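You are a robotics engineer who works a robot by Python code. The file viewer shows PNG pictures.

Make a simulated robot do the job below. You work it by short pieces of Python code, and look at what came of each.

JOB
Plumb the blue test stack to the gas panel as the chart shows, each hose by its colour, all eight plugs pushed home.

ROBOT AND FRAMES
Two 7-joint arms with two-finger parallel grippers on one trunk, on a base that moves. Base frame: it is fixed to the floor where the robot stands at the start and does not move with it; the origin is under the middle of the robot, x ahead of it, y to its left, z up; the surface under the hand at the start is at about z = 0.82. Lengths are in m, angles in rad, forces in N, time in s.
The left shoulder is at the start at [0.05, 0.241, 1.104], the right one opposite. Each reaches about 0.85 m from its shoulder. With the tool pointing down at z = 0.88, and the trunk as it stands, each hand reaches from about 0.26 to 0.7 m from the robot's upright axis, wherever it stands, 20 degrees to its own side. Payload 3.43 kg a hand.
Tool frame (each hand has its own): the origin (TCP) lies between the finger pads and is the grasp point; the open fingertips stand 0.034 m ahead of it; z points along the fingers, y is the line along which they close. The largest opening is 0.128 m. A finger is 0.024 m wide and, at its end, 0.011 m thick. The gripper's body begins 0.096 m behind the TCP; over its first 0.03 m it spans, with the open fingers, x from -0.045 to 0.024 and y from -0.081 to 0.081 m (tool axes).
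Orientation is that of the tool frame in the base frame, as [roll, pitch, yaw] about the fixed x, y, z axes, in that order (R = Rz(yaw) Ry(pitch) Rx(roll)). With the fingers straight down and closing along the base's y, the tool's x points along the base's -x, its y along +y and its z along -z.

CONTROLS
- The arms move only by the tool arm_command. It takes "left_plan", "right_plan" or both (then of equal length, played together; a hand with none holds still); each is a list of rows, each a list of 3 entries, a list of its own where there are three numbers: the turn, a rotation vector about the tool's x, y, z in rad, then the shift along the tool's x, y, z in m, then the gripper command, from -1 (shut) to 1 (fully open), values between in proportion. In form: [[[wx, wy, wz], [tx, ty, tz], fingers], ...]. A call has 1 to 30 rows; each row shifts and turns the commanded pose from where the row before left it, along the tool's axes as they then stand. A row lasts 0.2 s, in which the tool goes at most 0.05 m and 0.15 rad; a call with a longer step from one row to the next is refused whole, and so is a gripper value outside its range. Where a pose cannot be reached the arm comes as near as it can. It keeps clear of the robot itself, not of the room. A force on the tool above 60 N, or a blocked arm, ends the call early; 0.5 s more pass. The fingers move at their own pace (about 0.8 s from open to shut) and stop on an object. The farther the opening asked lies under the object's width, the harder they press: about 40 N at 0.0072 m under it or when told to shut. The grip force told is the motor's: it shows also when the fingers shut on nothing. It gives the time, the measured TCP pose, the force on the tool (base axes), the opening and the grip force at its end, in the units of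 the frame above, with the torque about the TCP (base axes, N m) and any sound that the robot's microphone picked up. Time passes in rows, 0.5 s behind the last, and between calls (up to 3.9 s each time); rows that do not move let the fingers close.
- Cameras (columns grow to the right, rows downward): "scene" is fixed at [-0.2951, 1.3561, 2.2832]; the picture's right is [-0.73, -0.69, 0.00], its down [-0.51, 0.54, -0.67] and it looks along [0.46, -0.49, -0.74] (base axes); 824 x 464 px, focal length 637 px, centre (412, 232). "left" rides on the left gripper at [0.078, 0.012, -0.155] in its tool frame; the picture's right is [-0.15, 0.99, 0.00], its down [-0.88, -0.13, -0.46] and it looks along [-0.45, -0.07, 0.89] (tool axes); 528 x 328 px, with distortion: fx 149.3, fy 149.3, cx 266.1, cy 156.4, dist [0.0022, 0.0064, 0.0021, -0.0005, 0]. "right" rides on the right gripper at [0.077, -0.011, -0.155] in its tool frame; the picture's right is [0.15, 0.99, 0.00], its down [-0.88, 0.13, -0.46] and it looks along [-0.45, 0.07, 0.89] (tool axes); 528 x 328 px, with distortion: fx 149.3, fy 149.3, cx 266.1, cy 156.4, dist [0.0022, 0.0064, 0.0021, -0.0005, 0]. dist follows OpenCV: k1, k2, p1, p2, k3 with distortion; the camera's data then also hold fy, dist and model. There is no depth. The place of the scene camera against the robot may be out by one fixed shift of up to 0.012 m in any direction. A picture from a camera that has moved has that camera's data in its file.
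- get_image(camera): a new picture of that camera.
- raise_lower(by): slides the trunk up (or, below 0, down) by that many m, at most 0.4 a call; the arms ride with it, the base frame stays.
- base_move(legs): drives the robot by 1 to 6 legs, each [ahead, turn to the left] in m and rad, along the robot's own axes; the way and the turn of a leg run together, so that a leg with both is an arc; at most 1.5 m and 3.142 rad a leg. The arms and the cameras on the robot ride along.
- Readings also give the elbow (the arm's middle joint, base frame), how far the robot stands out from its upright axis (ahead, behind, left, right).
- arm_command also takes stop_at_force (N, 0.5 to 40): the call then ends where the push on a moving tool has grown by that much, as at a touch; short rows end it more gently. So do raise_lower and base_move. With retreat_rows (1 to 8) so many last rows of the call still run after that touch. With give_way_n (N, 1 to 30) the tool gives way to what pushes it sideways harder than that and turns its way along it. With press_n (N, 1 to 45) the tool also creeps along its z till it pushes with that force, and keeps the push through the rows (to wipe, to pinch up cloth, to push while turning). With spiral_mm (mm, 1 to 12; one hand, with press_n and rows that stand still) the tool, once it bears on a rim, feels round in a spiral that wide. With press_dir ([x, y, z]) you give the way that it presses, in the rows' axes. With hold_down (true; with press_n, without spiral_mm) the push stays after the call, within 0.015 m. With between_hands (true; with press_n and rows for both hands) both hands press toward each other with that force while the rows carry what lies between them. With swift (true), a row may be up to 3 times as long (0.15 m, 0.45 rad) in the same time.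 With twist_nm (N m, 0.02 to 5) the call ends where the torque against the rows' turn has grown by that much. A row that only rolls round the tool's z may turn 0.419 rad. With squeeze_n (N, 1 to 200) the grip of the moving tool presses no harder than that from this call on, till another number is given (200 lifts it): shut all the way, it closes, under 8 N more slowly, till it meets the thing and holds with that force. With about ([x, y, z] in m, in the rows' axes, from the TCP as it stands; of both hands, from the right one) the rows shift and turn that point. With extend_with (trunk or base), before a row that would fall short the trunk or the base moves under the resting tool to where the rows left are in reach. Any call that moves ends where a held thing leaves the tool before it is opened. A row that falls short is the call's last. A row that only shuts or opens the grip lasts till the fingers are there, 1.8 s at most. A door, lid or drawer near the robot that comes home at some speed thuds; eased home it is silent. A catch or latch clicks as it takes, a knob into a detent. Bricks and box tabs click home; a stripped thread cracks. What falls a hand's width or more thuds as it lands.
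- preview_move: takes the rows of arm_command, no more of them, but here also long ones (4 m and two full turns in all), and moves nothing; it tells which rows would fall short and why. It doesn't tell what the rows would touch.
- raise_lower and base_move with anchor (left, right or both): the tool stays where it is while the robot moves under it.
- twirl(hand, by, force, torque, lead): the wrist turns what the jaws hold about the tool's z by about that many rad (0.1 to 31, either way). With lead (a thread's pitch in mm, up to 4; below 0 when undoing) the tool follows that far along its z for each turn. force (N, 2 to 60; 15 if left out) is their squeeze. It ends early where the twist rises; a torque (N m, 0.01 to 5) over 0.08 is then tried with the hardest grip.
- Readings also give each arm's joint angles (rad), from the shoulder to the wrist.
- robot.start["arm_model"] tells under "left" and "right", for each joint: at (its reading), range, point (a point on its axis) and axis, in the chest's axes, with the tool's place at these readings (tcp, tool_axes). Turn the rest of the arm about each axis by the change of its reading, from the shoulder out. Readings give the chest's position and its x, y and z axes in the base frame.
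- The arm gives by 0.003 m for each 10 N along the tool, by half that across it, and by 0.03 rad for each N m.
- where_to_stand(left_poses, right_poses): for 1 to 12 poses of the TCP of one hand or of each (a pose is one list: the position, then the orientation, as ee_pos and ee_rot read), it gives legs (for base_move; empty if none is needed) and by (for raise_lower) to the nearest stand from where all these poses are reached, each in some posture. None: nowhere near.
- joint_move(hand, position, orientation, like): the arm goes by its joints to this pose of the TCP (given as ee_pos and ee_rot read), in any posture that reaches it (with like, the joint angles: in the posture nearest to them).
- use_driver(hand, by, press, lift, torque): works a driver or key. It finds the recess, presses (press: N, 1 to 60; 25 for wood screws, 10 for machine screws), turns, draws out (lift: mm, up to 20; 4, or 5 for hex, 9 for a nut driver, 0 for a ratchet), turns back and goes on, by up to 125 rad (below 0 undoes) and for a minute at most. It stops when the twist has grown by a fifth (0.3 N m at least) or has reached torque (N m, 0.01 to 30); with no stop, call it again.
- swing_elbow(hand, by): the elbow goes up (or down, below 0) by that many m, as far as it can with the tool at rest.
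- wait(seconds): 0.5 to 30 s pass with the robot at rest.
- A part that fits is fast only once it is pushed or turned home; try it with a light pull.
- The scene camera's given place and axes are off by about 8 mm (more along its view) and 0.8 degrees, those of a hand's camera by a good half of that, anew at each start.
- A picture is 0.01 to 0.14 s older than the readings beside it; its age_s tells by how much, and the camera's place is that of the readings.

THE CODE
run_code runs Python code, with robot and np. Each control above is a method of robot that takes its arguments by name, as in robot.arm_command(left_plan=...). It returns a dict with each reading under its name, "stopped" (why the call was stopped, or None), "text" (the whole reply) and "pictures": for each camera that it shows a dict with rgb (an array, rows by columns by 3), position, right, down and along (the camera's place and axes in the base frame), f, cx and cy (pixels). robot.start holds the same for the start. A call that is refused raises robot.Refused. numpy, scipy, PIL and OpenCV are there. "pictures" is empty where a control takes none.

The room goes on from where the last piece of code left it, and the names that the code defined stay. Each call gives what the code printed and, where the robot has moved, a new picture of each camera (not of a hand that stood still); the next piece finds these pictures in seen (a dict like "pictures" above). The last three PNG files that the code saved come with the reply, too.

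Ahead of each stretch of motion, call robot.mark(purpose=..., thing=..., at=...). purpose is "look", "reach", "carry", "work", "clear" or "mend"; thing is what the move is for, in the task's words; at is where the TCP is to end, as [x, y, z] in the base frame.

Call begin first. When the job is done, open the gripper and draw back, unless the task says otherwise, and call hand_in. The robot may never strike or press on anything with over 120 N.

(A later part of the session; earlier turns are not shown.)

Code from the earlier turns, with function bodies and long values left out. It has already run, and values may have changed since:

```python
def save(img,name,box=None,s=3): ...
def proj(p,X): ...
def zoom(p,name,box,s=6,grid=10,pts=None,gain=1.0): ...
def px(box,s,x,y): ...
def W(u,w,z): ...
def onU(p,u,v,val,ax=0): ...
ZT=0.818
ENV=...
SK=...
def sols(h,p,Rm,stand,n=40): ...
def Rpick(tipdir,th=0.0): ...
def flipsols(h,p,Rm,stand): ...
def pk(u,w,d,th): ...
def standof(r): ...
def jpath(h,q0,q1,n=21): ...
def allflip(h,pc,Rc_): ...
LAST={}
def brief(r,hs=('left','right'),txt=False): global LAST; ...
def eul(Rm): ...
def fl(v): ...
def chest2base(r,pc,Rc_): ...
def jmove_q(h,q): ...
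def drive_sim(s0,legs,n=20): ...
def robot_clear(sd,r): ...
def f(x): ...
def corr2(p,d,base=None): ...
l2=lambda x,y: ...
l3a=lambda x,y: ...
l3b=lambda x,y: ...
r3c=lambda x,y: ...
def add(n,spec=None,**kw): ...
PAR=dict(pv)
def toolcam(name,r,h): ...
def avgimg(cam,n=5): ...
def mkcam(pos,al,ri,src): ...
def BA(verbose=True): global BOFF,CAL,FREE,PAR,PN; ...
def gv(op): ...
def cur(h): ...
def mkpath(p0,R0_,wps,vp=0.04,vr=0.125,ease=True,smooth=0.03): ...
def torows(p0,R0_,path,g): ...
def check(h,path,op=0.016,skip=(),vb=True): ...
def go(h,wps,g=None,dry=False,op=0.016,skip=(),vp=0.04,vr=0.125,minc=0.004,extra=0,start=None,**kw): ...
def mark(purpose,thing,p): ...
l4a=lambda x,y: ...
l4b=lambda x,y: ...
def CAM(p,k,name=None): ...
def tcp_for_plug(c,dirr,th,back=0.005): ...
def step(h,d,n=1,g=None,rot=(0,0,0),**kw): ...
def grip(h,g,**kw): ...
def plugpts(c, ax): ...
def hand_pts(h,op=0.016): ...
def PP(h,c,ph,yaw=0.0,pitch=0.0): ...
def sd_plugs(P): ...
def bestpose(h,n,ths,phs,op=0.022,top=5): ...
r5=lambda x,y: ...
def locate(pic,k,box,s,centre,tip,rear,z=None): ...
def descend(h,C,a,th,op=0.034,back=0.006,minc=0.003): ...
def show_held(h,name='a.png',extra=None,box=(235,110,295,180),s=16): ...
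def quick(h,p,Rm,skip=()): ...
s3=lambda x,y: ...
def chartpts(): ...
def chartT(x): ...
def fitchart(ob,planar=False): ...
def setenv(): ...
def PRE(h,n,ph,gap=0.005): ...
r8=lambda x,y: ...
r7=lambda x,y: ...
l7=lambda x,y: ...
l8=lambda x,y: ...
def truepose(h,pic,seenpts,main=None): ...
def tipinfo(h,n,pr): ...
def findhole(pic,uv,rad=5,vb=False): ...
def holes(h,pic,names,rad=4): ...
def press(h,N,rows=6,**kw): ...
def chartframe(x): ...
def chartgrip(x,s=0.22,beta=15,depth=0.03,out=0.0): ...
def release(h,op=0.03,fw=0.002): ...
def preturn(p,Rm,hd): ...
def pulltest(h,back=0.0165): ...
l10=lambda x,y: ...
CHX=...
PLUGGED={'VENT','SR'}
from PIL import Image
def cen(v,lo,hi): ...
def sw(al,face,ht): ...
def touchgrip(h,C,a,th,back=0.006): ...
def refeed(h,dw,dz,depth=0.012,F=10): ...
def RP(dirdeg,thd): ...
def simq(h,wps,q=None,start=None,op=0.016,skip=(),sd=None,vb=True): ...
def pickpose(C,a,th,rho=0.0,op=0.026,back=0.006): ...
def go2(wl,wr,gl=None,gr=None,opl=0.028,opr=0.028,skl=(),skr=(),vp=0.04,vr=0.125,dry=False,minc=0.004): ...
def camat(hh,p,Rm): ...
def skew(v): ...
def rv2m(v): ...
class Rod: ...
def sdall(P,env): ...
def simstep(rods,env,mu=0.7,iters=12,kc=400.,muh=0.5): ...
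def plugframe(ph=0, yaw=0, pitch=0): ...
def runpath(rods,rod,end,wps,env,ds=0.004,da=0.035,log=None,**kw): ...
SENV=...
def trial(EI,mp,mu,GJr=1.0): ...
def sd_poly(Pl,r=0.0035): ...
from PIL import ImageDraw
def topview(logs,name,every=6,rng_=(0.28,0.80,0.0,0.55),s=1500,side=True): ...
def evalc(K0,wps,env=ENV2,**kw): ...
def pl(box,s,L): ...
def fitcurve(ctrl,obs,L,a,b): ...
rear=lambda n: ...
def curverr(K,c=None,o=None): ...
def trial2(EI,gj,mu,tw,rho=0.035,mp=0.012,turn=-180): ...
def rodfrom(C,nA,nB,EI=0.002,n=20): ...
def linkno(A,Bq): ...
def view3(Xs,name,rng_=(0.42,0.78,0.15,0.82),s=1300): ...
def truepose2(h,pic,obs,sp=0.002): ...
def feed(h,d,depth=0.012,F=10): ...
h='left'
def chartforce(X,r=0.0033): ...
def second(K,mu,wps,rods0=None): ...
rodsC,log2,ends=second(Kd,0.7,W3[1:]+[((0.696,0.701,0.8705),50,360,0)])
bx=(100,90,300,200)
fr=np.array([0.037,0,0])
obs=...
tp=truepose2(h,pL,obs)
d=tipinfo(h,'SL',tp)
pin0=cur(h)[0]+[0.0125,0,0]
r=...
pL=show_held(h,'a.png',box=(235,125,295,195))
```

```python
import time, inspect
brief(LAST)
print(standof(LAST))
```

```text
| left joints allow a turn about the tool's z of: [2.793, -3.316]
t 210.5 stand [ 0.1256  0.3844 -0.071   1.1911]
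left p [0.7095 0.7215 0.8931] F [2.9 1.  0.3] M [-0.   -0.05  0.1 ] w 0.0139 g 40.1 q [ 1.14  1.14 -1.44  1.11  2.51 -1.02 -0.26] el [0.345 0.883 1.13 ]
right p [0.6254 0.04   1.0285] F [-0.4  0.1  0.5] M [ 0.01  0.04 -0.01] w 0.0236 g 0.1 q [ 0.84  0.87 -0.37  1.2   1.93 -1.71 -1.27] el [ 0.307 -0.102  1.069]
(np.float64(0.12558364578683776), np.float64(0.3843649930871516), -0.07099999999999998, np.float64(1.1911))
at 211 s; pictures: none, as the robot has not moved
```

```python
pS=avgimg('scene'); pL=avgimg('left'); pR=avgimg('right')
print(type(pS), pS.keys() if isinstance(pS,dict) else None)
save(pS['rgb'],'a.png',s=2); save(pL['rgb'],'b.png',s=3); save(pR['rgb'],'c.png',s=3)
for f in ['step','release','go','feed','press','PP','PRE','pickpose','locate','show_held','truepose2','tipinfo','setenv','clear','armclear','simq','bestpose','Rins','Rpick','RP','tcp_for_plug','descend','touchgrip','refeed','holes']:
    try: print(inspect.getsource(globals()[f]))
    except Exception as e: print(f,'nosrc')
```

```text
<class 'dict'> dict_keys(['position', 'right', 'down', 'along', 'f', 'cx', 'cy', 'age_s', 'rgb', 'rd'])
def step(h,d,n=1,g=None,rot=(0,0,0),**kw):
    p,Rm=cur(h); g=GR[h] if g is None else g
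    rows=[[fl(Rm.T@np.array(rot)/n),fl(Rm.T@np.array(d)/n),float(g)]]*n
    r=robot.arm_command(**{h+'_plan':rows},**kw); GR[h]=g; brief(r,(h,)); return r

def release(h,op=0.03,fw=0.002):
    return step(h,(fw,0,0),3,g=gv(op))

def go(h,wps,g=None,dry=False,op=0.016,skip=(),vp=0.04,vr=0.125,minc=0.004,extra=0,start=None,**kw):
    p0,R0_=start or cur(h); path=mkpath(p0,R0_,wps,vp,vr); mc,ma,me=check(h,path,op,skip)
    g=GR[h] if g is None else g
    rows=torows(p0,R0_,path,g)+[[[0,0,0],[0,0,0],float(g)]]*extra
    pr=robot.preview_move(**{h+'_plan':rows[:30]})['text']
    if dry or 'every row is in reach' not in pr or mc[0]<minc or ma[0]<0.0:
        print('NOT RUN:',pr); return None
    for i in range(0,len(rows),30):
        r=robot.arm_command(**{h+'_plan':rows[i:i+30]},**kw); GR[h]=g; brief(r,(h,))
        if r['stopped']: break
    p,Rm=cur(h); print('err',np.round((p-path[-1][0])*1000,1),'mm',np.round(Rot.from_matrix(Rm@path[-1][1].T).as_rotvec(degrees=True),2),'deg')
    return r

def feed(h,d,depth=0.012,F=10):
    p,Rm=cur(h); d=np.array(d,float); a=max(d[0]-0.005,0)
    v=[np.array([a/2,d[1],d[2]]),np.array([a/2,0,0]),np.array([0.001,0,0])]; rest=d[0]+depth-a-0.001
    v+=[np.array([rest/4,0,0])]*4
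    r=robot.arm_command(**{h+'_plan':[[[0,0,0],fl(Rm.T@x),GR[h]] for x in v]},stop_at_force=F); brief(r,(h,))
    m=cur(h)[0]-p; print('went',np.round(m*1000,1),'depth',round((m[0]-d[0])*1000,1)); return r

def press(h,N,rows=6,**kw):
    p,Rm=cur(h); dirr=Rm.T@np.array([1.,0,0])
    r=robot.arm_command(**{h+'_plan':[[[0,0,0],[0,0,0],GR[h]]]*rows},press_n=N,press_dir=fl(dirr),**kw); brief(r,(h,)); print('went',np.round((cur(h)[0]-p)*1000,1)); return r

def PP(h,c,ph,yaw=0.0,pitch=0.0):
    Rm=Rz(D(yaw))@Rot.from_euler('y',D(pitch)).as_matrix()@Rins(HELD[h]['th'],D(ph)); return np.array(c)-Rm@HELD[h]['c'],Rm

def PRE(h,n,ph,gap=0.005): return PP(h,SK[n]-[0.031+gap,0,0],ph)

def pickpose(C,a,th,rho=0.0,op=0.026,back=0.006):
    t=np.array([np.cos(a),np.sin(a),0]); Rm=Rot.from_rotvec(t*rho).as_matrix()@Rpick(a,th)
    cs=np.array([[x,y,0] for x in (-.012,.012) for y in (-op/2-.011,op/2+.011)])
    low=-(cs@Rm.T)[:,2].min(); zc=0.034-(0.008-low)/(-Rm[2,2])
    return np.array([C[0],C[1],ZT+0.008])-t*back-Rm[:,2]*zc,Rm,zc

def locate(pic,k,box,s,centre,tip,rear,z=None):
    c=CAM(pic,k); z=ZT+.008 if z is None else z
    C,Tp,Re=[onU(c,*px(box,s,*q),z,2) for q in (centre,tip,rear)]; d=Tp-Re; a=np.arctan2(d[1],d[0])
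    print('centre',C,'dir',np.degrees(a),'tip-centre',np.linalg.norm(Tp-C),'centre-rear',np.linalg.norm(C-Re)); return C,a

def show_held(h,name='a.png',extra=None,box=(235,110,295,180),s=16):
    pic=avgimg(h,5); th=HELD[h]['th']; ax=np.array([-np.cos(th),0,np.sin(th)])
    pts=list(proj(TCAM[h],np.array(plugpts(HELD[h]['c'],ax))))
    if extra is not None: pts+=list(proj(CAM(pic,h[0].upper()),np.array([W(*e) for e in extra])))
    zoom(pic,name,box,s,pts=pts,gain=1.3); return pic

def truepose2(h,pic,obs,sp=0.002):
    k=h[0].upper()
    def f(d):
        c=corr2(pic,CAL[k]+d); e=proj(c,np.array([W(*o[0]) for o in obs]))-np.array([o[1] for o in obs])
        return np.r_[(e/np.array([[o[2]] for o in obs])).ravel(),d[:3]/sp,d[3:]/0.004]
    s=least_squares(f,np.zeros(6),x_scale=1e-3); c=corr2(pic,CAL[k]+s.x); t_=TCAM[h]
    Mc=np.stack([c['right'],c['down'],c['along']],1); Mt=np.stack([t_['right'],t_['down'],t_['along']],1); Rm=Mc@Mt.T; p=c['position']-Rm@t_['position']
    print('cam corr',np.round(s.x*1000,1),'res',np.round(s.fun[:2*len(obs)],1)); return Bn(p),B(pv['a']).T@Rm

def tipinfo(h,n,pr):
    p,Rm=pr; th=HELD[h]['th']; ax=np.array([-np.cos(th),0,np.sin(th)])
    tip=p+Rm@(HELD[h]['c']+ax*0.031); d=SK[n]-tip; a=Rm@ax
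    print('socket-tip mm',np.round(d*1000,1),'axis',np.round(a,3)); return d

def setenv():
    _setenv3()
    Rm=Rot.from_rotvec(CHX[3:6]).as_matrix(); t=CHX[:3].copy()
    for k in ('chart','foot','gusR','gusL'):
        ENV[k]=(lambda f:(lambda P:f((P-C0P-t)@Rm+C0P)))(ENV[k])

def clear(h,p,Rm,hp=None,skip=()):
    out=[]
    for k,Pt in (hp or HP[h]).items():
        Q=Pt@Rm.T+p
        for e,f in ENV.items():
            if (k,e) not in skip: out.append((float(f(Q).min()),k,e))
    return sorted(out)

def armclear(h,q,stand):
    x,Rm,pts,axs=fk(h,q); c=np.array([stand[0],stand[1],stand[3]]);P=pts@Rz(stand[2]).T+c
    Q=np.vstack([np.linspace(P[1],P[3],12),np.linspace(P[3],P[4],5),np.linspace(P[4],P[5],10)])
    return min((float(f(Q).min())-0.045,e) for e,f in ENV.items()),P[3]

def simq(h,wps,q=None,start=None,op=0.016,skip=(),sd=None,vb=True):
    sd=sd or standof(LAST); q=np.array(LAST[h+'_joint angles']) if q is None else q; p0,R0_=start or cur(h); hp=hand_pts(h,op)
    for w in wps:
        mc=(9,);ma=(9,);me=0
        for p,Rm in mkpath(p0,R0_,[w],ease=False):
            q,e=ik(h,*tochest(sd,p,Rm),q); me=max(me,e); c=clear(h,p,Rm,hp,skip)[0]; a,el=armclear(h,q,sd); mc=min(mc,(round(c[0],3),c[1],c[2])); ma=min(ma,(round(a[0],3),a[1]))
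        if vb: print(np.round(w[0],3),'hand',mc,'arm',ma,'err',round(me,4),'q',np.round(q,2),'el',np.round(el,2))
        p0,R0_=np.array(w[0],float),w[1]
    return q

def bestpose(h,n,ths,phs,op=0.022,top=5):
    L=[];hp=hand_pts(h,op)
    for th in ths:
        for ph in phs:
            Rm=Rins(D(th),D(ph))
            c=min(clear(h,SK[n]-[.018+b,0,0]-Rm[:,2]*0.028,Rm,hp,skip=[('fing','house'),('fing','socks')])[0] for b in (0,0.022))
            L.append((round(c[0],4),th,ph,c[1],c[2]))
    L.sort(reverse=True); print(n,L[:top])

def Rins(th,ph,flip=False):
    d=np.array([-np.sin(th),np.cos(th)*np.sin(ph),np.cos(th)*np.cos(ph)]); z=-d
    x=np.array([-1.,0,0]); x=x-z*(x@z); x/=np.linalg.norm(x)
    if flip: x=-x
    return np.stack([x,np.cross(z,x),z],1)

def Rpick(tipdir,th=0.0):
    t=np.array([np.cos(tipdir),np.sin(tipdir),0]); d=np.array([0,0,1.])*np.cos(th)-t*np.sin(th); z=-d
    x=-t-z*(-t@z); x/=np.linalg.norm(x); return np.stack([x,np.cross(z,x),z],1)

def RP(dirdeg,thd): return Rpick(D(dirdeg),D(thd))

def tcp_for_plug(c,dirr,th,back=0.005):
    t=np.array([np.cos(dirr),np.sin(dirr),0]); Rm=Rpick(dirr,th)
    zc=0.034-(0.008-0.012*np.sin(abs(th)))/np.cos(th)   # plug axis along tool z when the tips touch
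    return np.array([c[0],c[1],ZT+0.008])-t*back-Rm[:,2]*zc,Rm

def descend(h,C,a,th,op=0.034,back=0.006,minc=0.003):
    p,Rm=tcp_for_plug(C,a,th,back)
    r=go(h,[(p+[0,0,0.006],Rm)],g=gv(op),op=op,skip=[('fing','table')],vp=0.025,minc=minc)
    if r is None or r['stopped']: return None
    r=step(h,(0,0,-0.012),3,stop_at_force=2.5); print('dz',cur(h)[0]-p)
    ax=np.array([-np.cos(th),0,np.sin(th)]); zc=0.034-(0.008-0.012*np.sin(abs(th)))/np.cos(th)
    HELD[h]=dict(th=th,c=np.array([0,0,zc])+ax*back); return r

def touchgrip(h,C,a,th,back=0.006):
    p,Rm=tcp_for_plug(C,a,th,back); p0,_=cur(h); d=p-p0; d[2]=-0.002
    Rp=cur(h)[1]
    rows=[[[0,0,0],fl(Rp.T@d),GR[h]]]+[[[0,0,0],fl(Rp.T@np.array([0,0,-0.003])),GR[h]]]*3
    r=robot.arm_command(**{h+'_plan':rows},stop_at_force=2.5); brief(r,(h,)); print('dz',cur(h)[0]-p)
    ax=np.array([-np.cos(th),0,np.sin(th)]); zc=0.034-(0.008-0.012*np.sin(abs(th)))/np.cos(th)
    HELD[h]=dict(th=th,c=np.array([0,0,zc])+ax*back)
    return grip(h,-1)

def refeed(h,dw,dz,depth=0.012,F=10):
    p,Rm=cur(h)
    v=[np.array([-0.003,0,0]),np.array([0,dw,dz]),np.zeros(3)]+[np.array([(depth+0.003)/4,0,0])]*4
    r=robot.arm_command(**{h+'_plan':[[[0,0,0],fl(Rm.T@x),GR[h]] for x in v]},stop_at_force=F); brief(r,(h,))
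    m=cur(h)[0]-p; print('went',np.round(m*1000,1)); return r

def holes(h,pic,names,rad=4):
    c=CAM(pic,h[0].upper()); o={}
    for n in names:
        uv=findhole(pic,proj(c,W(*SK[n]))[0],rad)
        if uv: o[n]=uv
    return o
at 211 s; pictures: a.png, b.png, c.png
```

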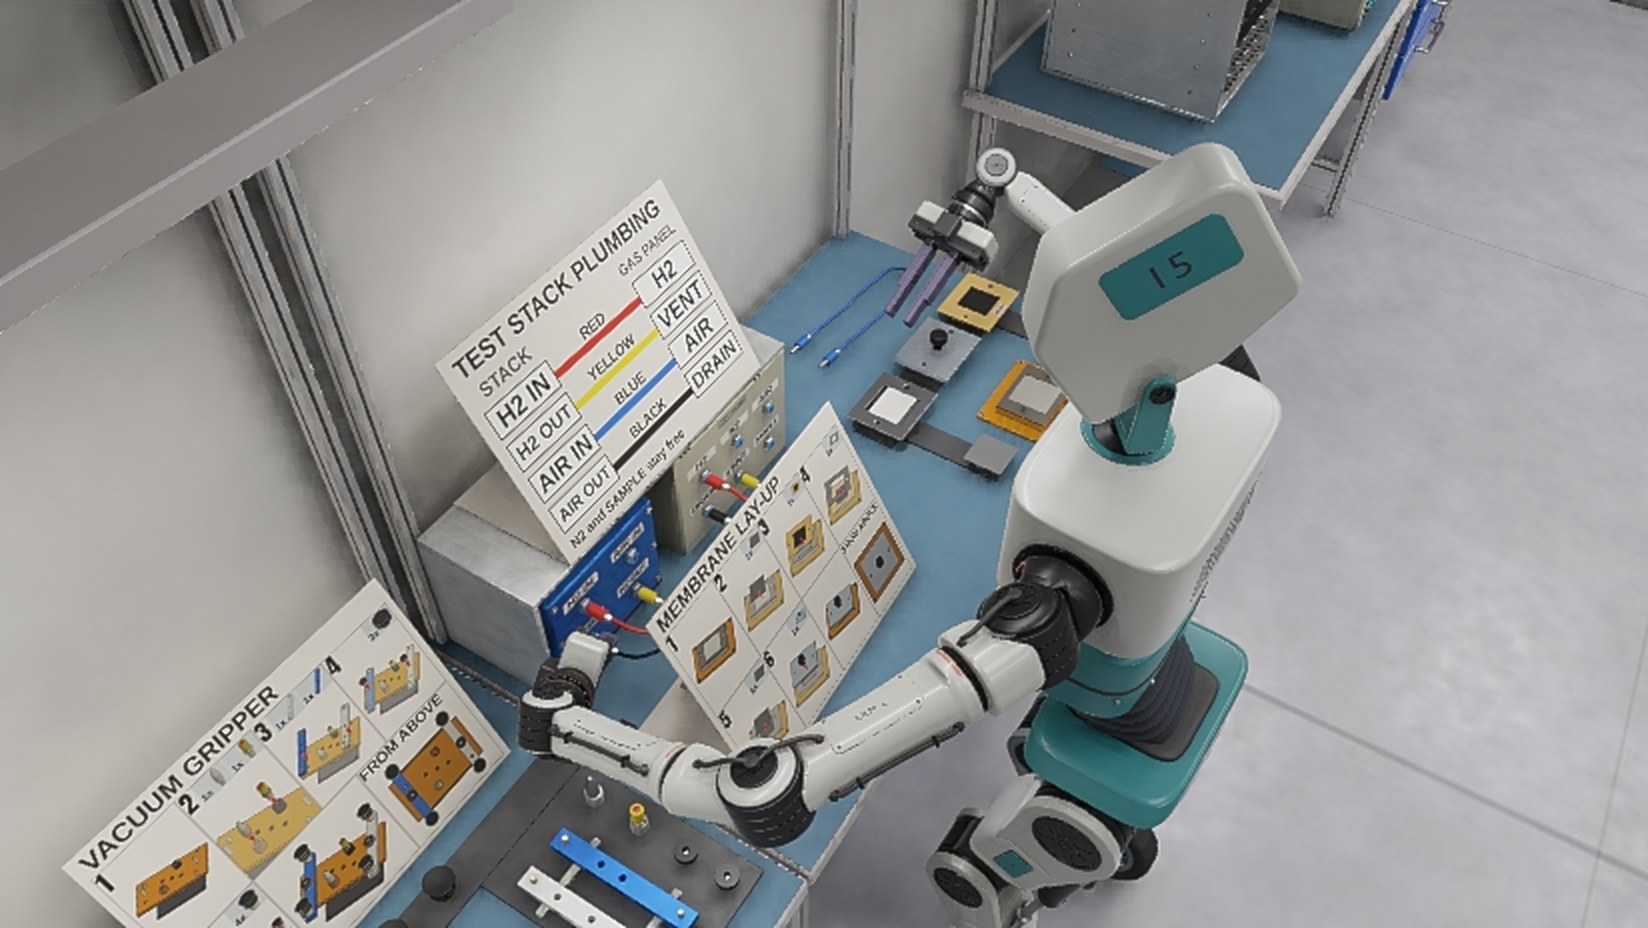

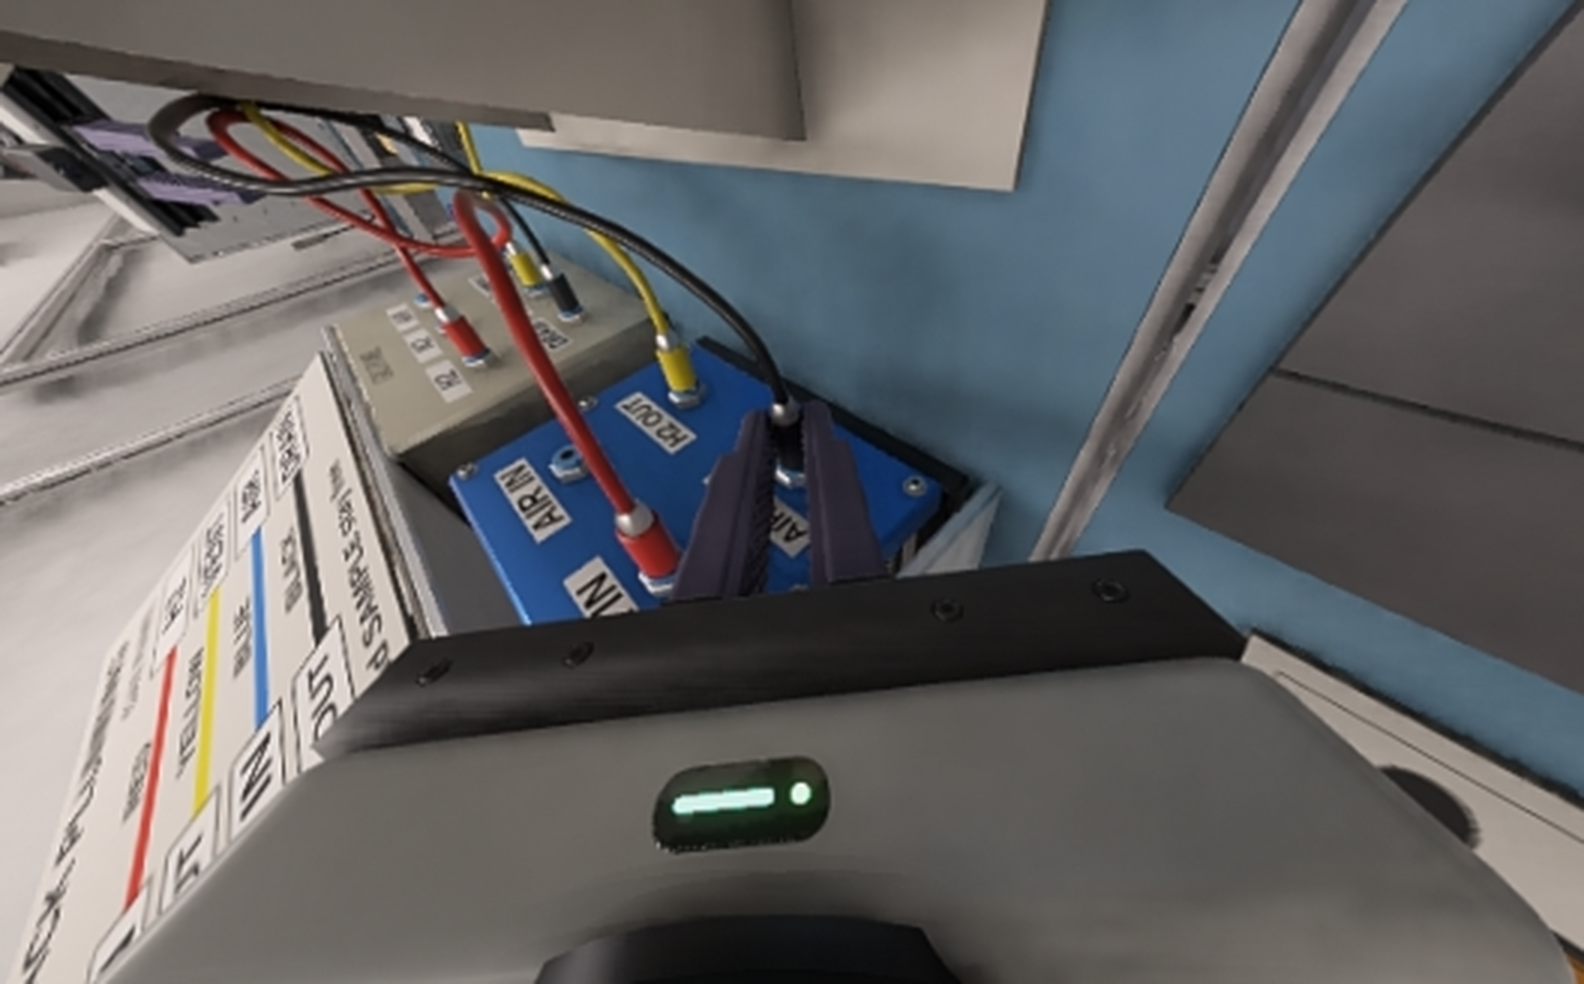

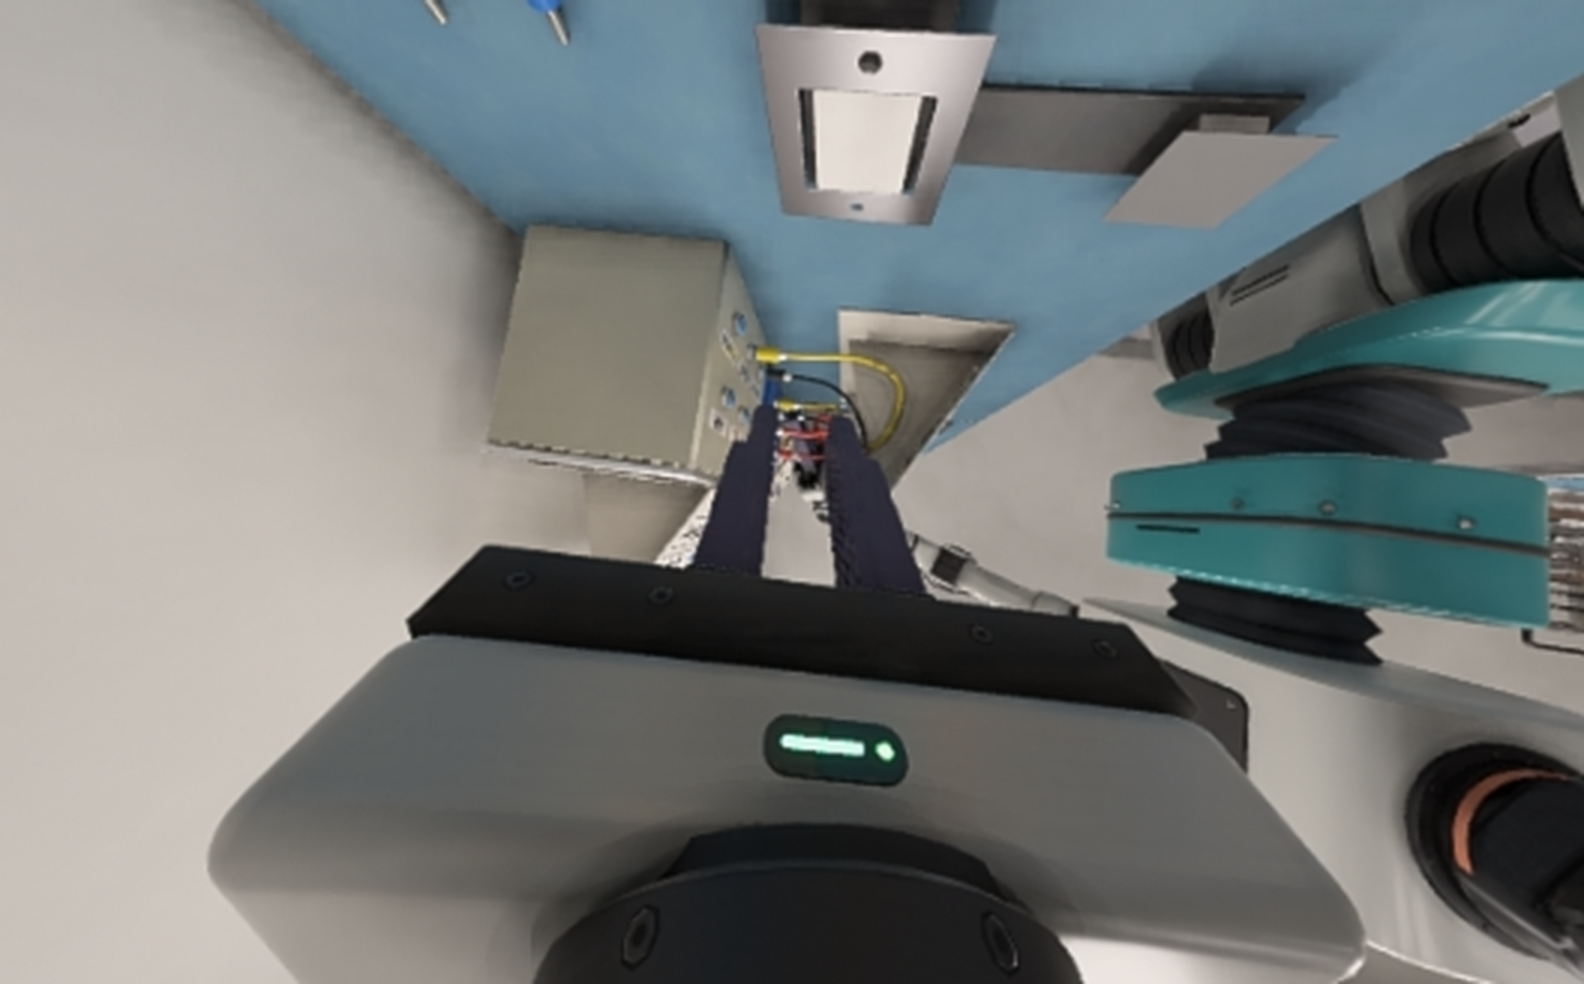

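```python
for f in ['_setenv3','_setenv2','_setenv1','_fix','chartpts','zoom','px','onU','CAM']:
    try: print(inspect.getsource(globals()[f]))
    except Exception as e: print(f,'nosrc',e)
zoom(pS,'a.png',(385,110,525,230),10)
```

```text
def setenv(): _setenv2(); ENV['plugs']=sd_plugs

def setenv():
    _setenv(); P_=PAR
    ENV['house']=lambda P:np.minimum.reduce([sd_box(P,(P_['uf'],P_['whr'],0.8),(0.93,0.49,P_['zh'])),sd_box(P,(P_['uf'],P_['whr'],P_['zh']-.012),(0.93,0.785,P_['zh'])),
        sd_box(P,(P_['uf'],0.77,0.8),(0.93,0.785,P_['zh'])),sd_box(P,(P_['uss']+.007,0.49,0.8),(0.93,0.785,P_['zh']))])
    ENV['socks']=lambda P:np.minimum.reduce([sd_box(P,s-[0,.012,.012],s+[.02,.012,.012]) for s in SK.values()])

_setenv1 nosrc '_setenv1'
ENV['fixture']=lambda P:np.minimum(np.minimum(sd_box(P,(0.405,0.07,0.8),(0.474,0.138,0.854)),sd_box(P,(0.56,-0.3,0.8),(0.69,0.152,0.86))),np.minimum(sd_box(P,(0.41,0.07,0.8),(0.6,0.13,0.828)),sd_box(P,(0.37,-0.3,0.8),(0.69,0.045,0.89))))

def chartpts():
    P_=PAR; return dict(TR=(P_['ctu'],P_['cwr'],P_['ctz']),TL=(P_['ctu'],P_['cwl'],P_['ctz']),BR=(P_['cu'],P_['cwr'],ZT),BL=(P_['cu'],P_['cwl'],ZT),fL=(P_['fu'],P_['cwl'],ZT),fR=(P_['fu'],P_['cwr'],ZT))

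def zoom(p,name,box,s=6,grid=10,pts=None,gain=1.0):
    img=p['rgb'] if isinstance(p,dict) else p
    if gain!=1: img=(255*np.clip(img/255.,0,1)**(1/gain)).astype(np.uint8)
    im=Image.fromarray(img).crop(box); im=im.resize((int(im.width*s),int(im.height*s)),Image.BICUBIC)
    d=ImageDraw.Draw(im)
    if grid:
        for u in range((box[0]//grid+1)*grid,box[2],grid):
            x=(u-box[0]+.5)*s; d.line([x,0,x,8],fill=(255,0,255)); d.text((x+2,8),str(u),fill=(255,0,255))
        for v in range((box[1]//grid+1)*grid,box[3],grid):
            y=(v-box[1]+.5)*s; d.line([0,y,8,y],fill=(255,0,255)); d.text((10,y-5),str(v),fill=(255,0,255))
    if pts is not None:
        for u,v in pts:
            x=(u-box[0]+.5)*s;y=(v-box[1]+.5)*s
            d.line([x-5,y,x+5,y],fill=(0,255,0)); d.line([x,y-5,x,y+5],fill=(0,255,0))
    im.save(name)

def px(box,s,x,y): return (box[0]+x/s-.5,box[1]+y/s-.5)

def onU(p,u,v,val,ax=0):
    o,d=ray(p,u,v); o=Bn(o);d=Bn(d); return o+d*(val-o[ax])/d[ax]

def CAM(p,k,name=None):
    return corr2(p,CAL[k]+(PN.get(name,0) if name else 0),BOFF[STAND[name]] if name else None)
at 211 s; pictures: a.png
```

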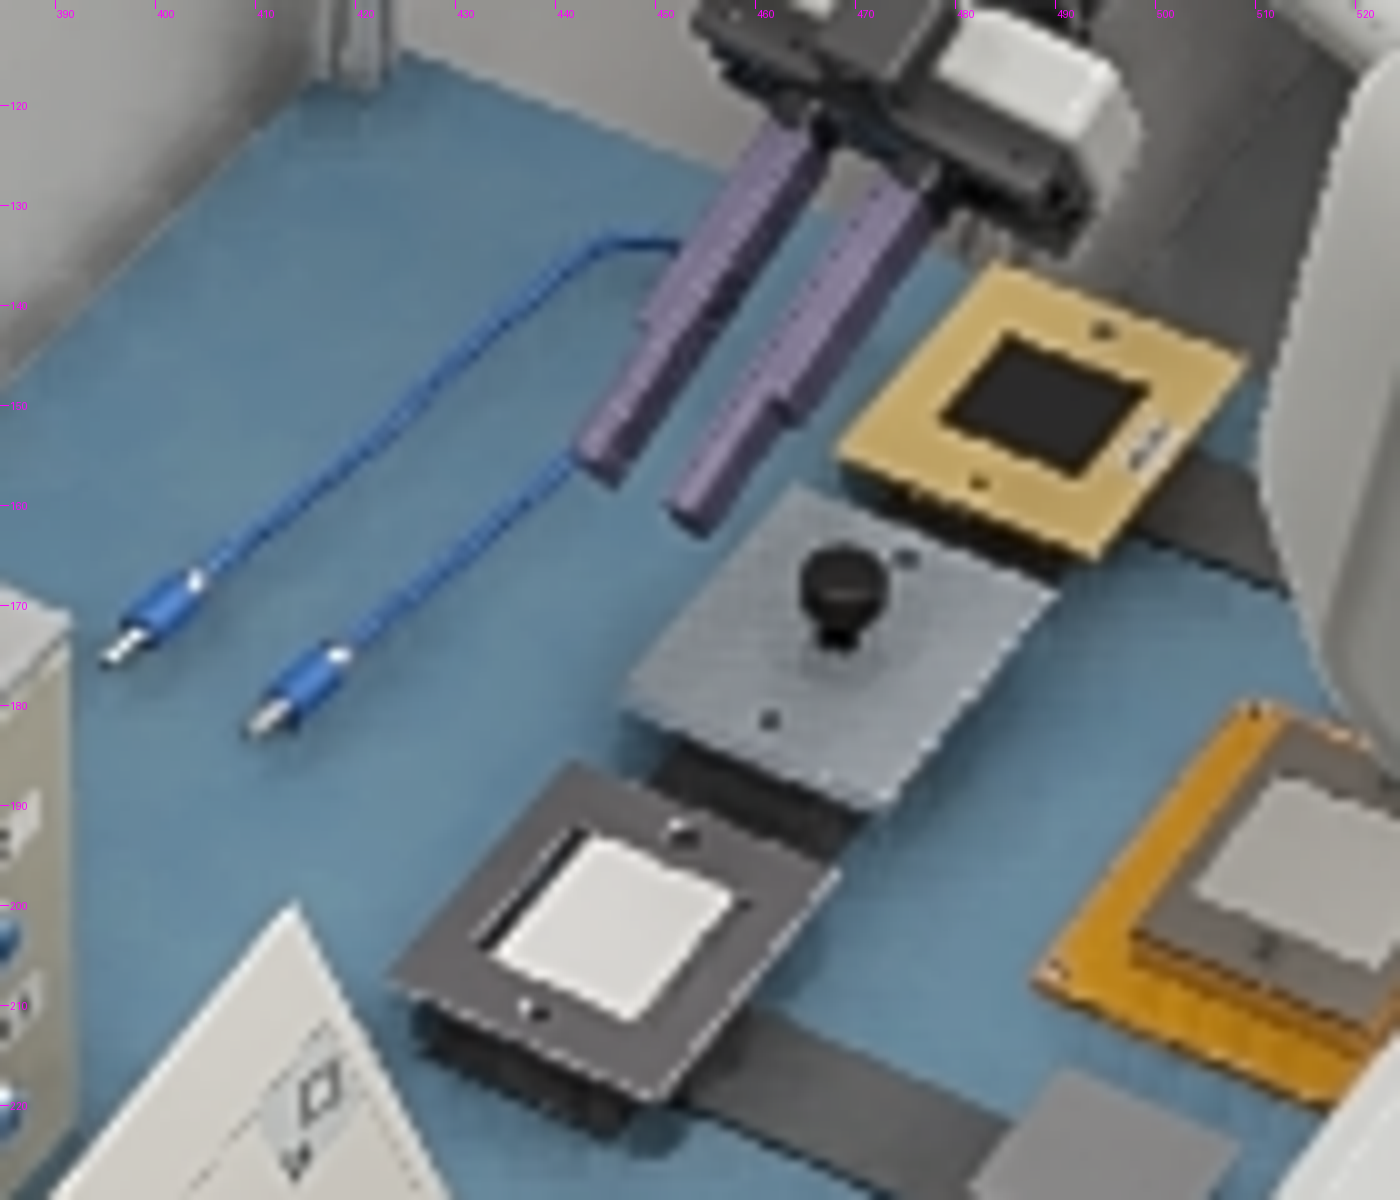

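```python
cS=CAM(pS,'S'); cp=chartpts(); T_=chartT(CHX)
uv={k:proj(cS,W(*T_(np.array(v))))[0] for k,v in cp.items()}; print({k:np.round(v,1) for k,v in uv.items()})
ims=[]
for k in ('TR','TL','BR','fL'):
    u,v=[int(round(x)) for x in uv[k]]; box=(u-15,v-15,u+15,v+15); print(k,box)
    zoom(pS,'t.png',box,16,pts=[uv[k]]); ims.append(np.array(Image.open('t.png')))
Image.fromarray(np.vstack([np.hstack(ims[:2]),np.hstack(ims[2:])])).save('a.png')
import os; os.remove('t.png')
```

```text
{'TR': array([415.8, 196.1]), 'TL': array([323.8, 307.3]), 'BR': array([459. , 279.5]), 'BL': array([382. , 393.6]), 'fL': array([320.1, 359.9]), 'fR': array([402.6, 253.9])}
TR (401, 181, 431, 211)
TL (309, 292, 339, 322)
BR (444, 264, 474, 294)
fL (305, 345, 335, 375)
at 211 s; pictures: a.png
```

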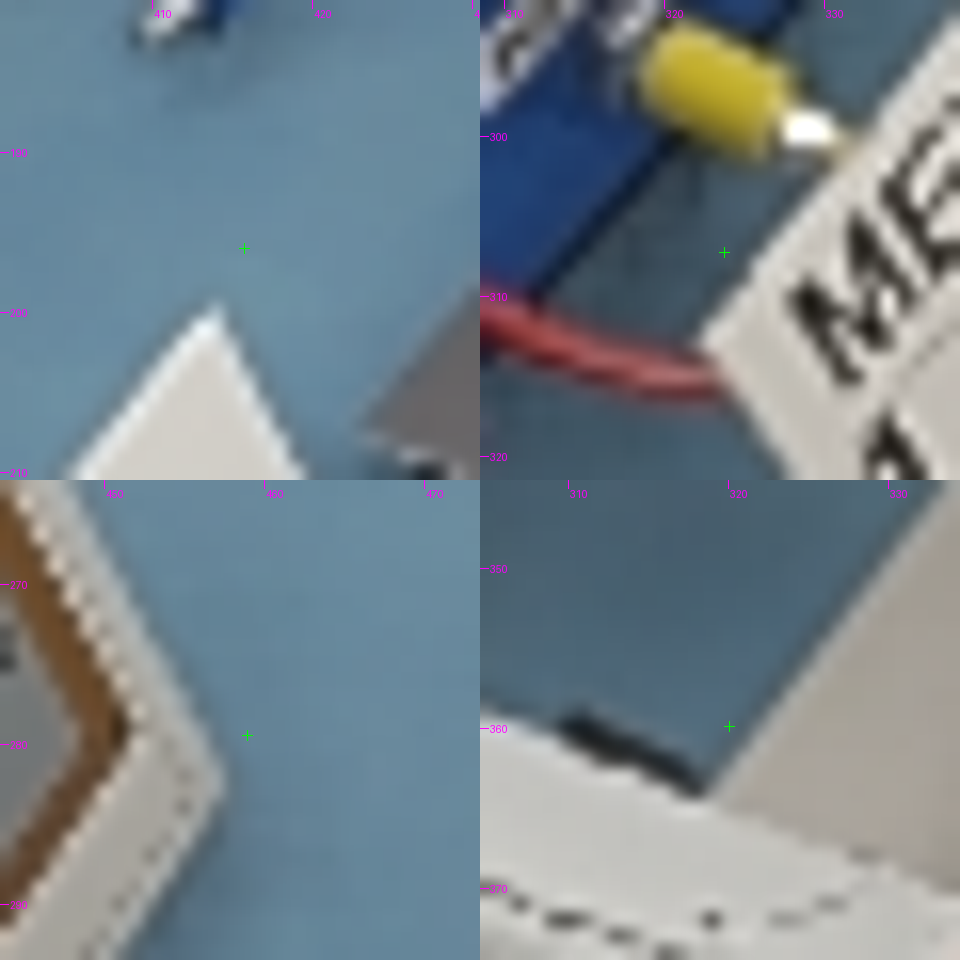

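```python
ob=[(cS,'TR',px((401,181),16,216,299)),(cS,'TL',px((309,292),16,692-480,345)),(cS,'BR',px((444,264),16,230,783-480))]
CHX=fitchart(ob,planar=True)
_keep={k:ENV[k] for k in ('fixture','hoses')}
setenv(); ENV.update(_keep); PLUGGED.add('SL')
box=(385,110,525,230)
for n,q in (('b1',((162,607),(103,661),(198,579))),('b2',((305,685),(246,736),(342,654)))):
    print(n); locate(pS,'S',box,10,*q)
for q in [(262,532),(340,468),(420,392),(500,320),(560,268),(600,245),(640,241),(678,246),(400,605),(480,540),(560,474)]:
    print(q,np.round(onU(cS,*px(box,10,*q),ZT+0.0035,2),3))
print('plates')
for q in [(388,975),(572,760),(840,875),(657,1100),(620,690),(795,487),(1058,597),(876,810),(836,452),(995,260),(1248,357),(1100,560)]:
    print(q,np.round(onU(cS,*px(box,10,*q),0.852,2),3))
print('knob',onU(cS,*px(box,10,843,585),0.885,2))
print('wall',[np.round(onU(cS,*px(box,10,*q),ZT,2),3) for q in [(0,388),(290,95),(400,48),(720,180)]])
print(PAR)
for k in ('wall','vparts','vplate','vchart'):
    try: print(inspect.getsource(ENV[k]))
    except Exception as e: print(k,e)
```

```text
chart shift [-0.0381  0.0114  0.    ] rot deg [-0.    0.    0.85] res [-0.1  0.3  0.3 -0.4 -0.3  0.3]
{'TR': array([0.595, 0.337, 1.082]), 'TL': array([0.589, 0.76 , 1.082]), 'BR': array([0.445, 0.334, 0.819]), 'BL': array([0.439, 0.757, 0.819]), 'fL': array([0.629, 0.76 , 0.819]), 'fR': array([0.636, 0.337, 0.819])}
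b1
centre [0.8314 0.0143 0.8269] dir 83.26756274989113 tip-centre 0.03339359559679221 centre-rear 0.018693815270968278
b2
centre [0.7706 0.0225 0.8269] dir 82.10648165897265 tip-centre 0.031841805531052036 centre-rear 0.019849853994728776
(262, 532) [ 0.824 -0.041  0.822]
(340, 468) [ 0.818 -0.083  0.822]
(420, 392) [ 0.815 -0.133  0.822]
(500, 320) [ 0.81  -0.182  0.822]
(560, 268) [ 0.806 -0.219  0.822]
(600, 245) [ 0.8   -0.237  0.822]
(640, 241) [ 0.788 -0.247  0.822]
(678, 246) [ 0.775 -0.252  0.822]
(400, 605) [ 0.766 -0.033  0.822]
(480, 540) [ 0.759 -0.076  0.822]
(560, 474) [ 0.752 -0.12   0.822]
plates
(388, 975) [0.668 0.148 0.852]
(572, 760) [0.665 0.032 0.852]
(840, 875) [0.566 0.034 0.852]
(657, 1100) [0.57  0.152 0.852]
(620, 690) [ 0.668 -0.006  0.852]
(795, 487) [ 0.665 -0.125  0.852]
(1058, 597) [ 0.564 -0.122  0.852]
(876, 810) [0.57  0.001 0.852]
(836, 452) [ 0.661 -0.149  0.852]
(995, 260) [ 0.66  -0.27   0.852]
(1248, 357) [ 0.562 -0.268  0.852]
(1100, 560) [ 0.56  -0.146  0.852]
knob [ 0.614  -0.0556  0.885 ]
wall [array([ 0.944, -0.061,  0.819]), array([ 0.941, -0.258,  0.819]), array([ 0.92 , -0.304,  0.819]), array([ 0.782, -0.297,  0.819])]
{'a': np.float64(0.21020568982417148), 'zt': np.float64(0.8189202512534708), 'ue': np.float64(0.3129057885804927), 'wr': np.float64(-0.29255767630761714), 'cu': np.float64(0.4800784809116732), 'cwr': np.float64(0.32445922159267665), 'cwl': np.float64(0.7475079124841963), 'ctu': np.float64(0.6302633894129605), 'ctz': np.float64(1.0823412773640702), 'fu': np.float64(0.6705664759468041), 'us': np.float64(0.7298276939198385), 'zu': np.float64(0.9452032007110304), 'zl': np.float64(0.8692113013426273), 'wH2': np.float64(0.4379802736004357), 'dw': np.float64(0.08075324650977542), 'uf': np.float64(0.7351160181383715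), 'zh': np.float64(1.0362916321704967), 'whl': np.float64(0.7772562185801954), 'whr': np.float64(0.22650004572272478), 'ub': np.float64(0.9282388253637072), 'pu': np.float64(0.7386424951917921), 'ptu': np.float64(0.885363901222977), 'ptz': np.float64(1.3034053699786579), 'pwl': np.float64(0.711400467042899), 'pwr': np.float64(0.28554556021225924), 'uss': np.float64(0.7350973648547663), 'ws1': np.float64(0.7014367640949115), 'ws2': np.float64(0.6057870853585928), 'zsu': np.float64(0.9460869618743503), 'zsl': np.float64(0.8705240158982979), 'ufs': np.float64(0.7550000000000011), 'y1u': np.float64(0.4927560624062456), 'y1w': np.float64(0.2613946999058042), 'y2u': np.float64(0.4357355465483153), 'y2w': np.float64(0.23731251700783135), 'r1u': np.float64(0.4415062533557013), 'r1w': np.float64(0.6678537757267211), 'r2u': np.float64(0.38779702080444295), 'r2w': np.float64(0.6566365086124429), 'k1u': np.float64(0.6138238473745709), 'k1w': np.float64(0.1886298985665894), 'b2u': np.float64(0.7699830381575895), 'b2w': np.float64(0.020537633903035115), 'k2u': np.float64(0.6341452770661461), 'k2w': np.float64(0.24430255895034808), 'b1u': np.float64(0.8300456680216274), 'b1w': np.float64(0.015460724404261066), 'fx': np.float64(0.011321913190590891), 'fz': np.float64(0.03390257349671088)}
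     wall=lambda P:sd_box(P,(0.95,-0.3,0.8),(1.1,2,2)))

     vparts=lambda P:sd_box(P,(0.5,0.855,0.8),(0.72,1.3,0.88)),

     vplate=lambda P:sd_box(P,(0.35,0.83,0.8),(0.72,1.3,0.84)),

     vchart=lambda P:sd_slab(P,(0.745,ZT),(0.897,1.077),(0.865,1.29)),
at 211 s; pictures: none, as the robot has not moved
```

```python
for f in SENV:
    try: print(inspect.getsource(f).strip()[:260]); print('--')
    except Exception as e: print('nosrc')
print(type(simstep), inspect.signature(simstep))
print(len(rodsC),[ (r.tA is not None, r.tB is not None, np.round(r.X[0],3),np.round(r.X[-1],3)) for r in rodsC])
def overlay(pic,k,Xs,name,box=None,s=3):
    c=CAM(pic,k); box=box or (0,0,pic['rgb'].shape[1],pic['rgb'].shape[0])
    im=Image.fromarray(pic['rgb']).crop(box); im=im.resize((int(im.width*s),int(im.height*s)),Image.BICUBIC); d=ImageDraw.Draw(im)
    for X,col in zip(Xs,[(255,255,0),(255,80,255),(0,255,0),(0,255,255)]):
        uv=proj(c,np.array([W(*p) for p in X]))
        for u,v in uv[::2]:
            x=(u-box[0]+.5)*s;y=(v-box[1]+.5)*s; d.ellipse([x-2,y-2,x+2,y+2],fill=col)
    im.save(name)
overlay(pL,'L',[r.X for r in rodsC],'a.png',(30,10,330,220),5)
overlay(pR,'R',[r.X for r in rodsC],'b.png',(220,80,350,190),10)
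```

```text
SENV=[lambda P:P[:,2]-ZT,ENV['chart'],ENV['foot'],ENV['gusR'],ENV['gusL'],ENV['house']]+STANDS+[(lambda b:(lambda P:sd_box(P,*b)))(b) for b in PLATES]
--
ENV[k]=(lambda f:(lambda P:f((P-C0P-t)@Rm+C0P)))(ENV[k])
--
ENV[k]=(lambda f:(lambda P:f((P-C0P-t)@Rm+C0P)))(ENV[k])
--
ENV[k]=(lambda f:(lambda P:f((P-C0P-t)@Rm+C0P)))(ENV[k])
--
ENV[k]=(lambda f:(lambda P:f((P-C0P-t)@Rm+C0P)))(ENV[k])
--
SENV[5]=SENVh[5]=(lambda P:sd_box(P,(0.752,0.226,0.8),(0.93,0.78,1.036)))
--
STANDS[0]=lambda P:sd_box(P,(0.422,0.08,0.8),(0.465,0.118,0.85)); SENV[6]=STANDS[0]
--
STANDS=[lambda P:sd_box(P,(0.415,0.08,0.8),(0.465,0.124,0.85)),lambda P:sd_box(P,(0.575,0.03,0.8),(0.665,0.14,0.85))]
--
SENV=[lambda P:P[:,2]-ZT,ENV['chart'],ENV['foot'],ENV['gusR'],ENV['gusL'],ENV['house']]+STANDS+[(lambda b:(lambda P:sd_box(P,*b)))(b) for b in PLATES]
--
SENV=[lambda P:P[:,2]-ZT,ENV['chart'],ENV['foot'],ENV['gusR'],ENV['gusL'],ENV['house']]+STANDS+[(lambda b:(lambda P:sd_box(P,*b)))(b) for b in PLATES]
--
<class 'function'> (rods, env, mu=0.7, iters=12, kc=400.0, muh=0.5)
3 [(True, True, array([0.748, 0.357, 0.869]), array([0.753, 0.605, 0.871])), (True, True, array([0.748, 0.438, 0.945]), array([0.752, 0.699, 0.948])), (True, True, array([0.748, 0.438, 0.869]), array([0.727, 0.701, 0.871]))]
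at 211 s; pictures: a.png, b.png
```

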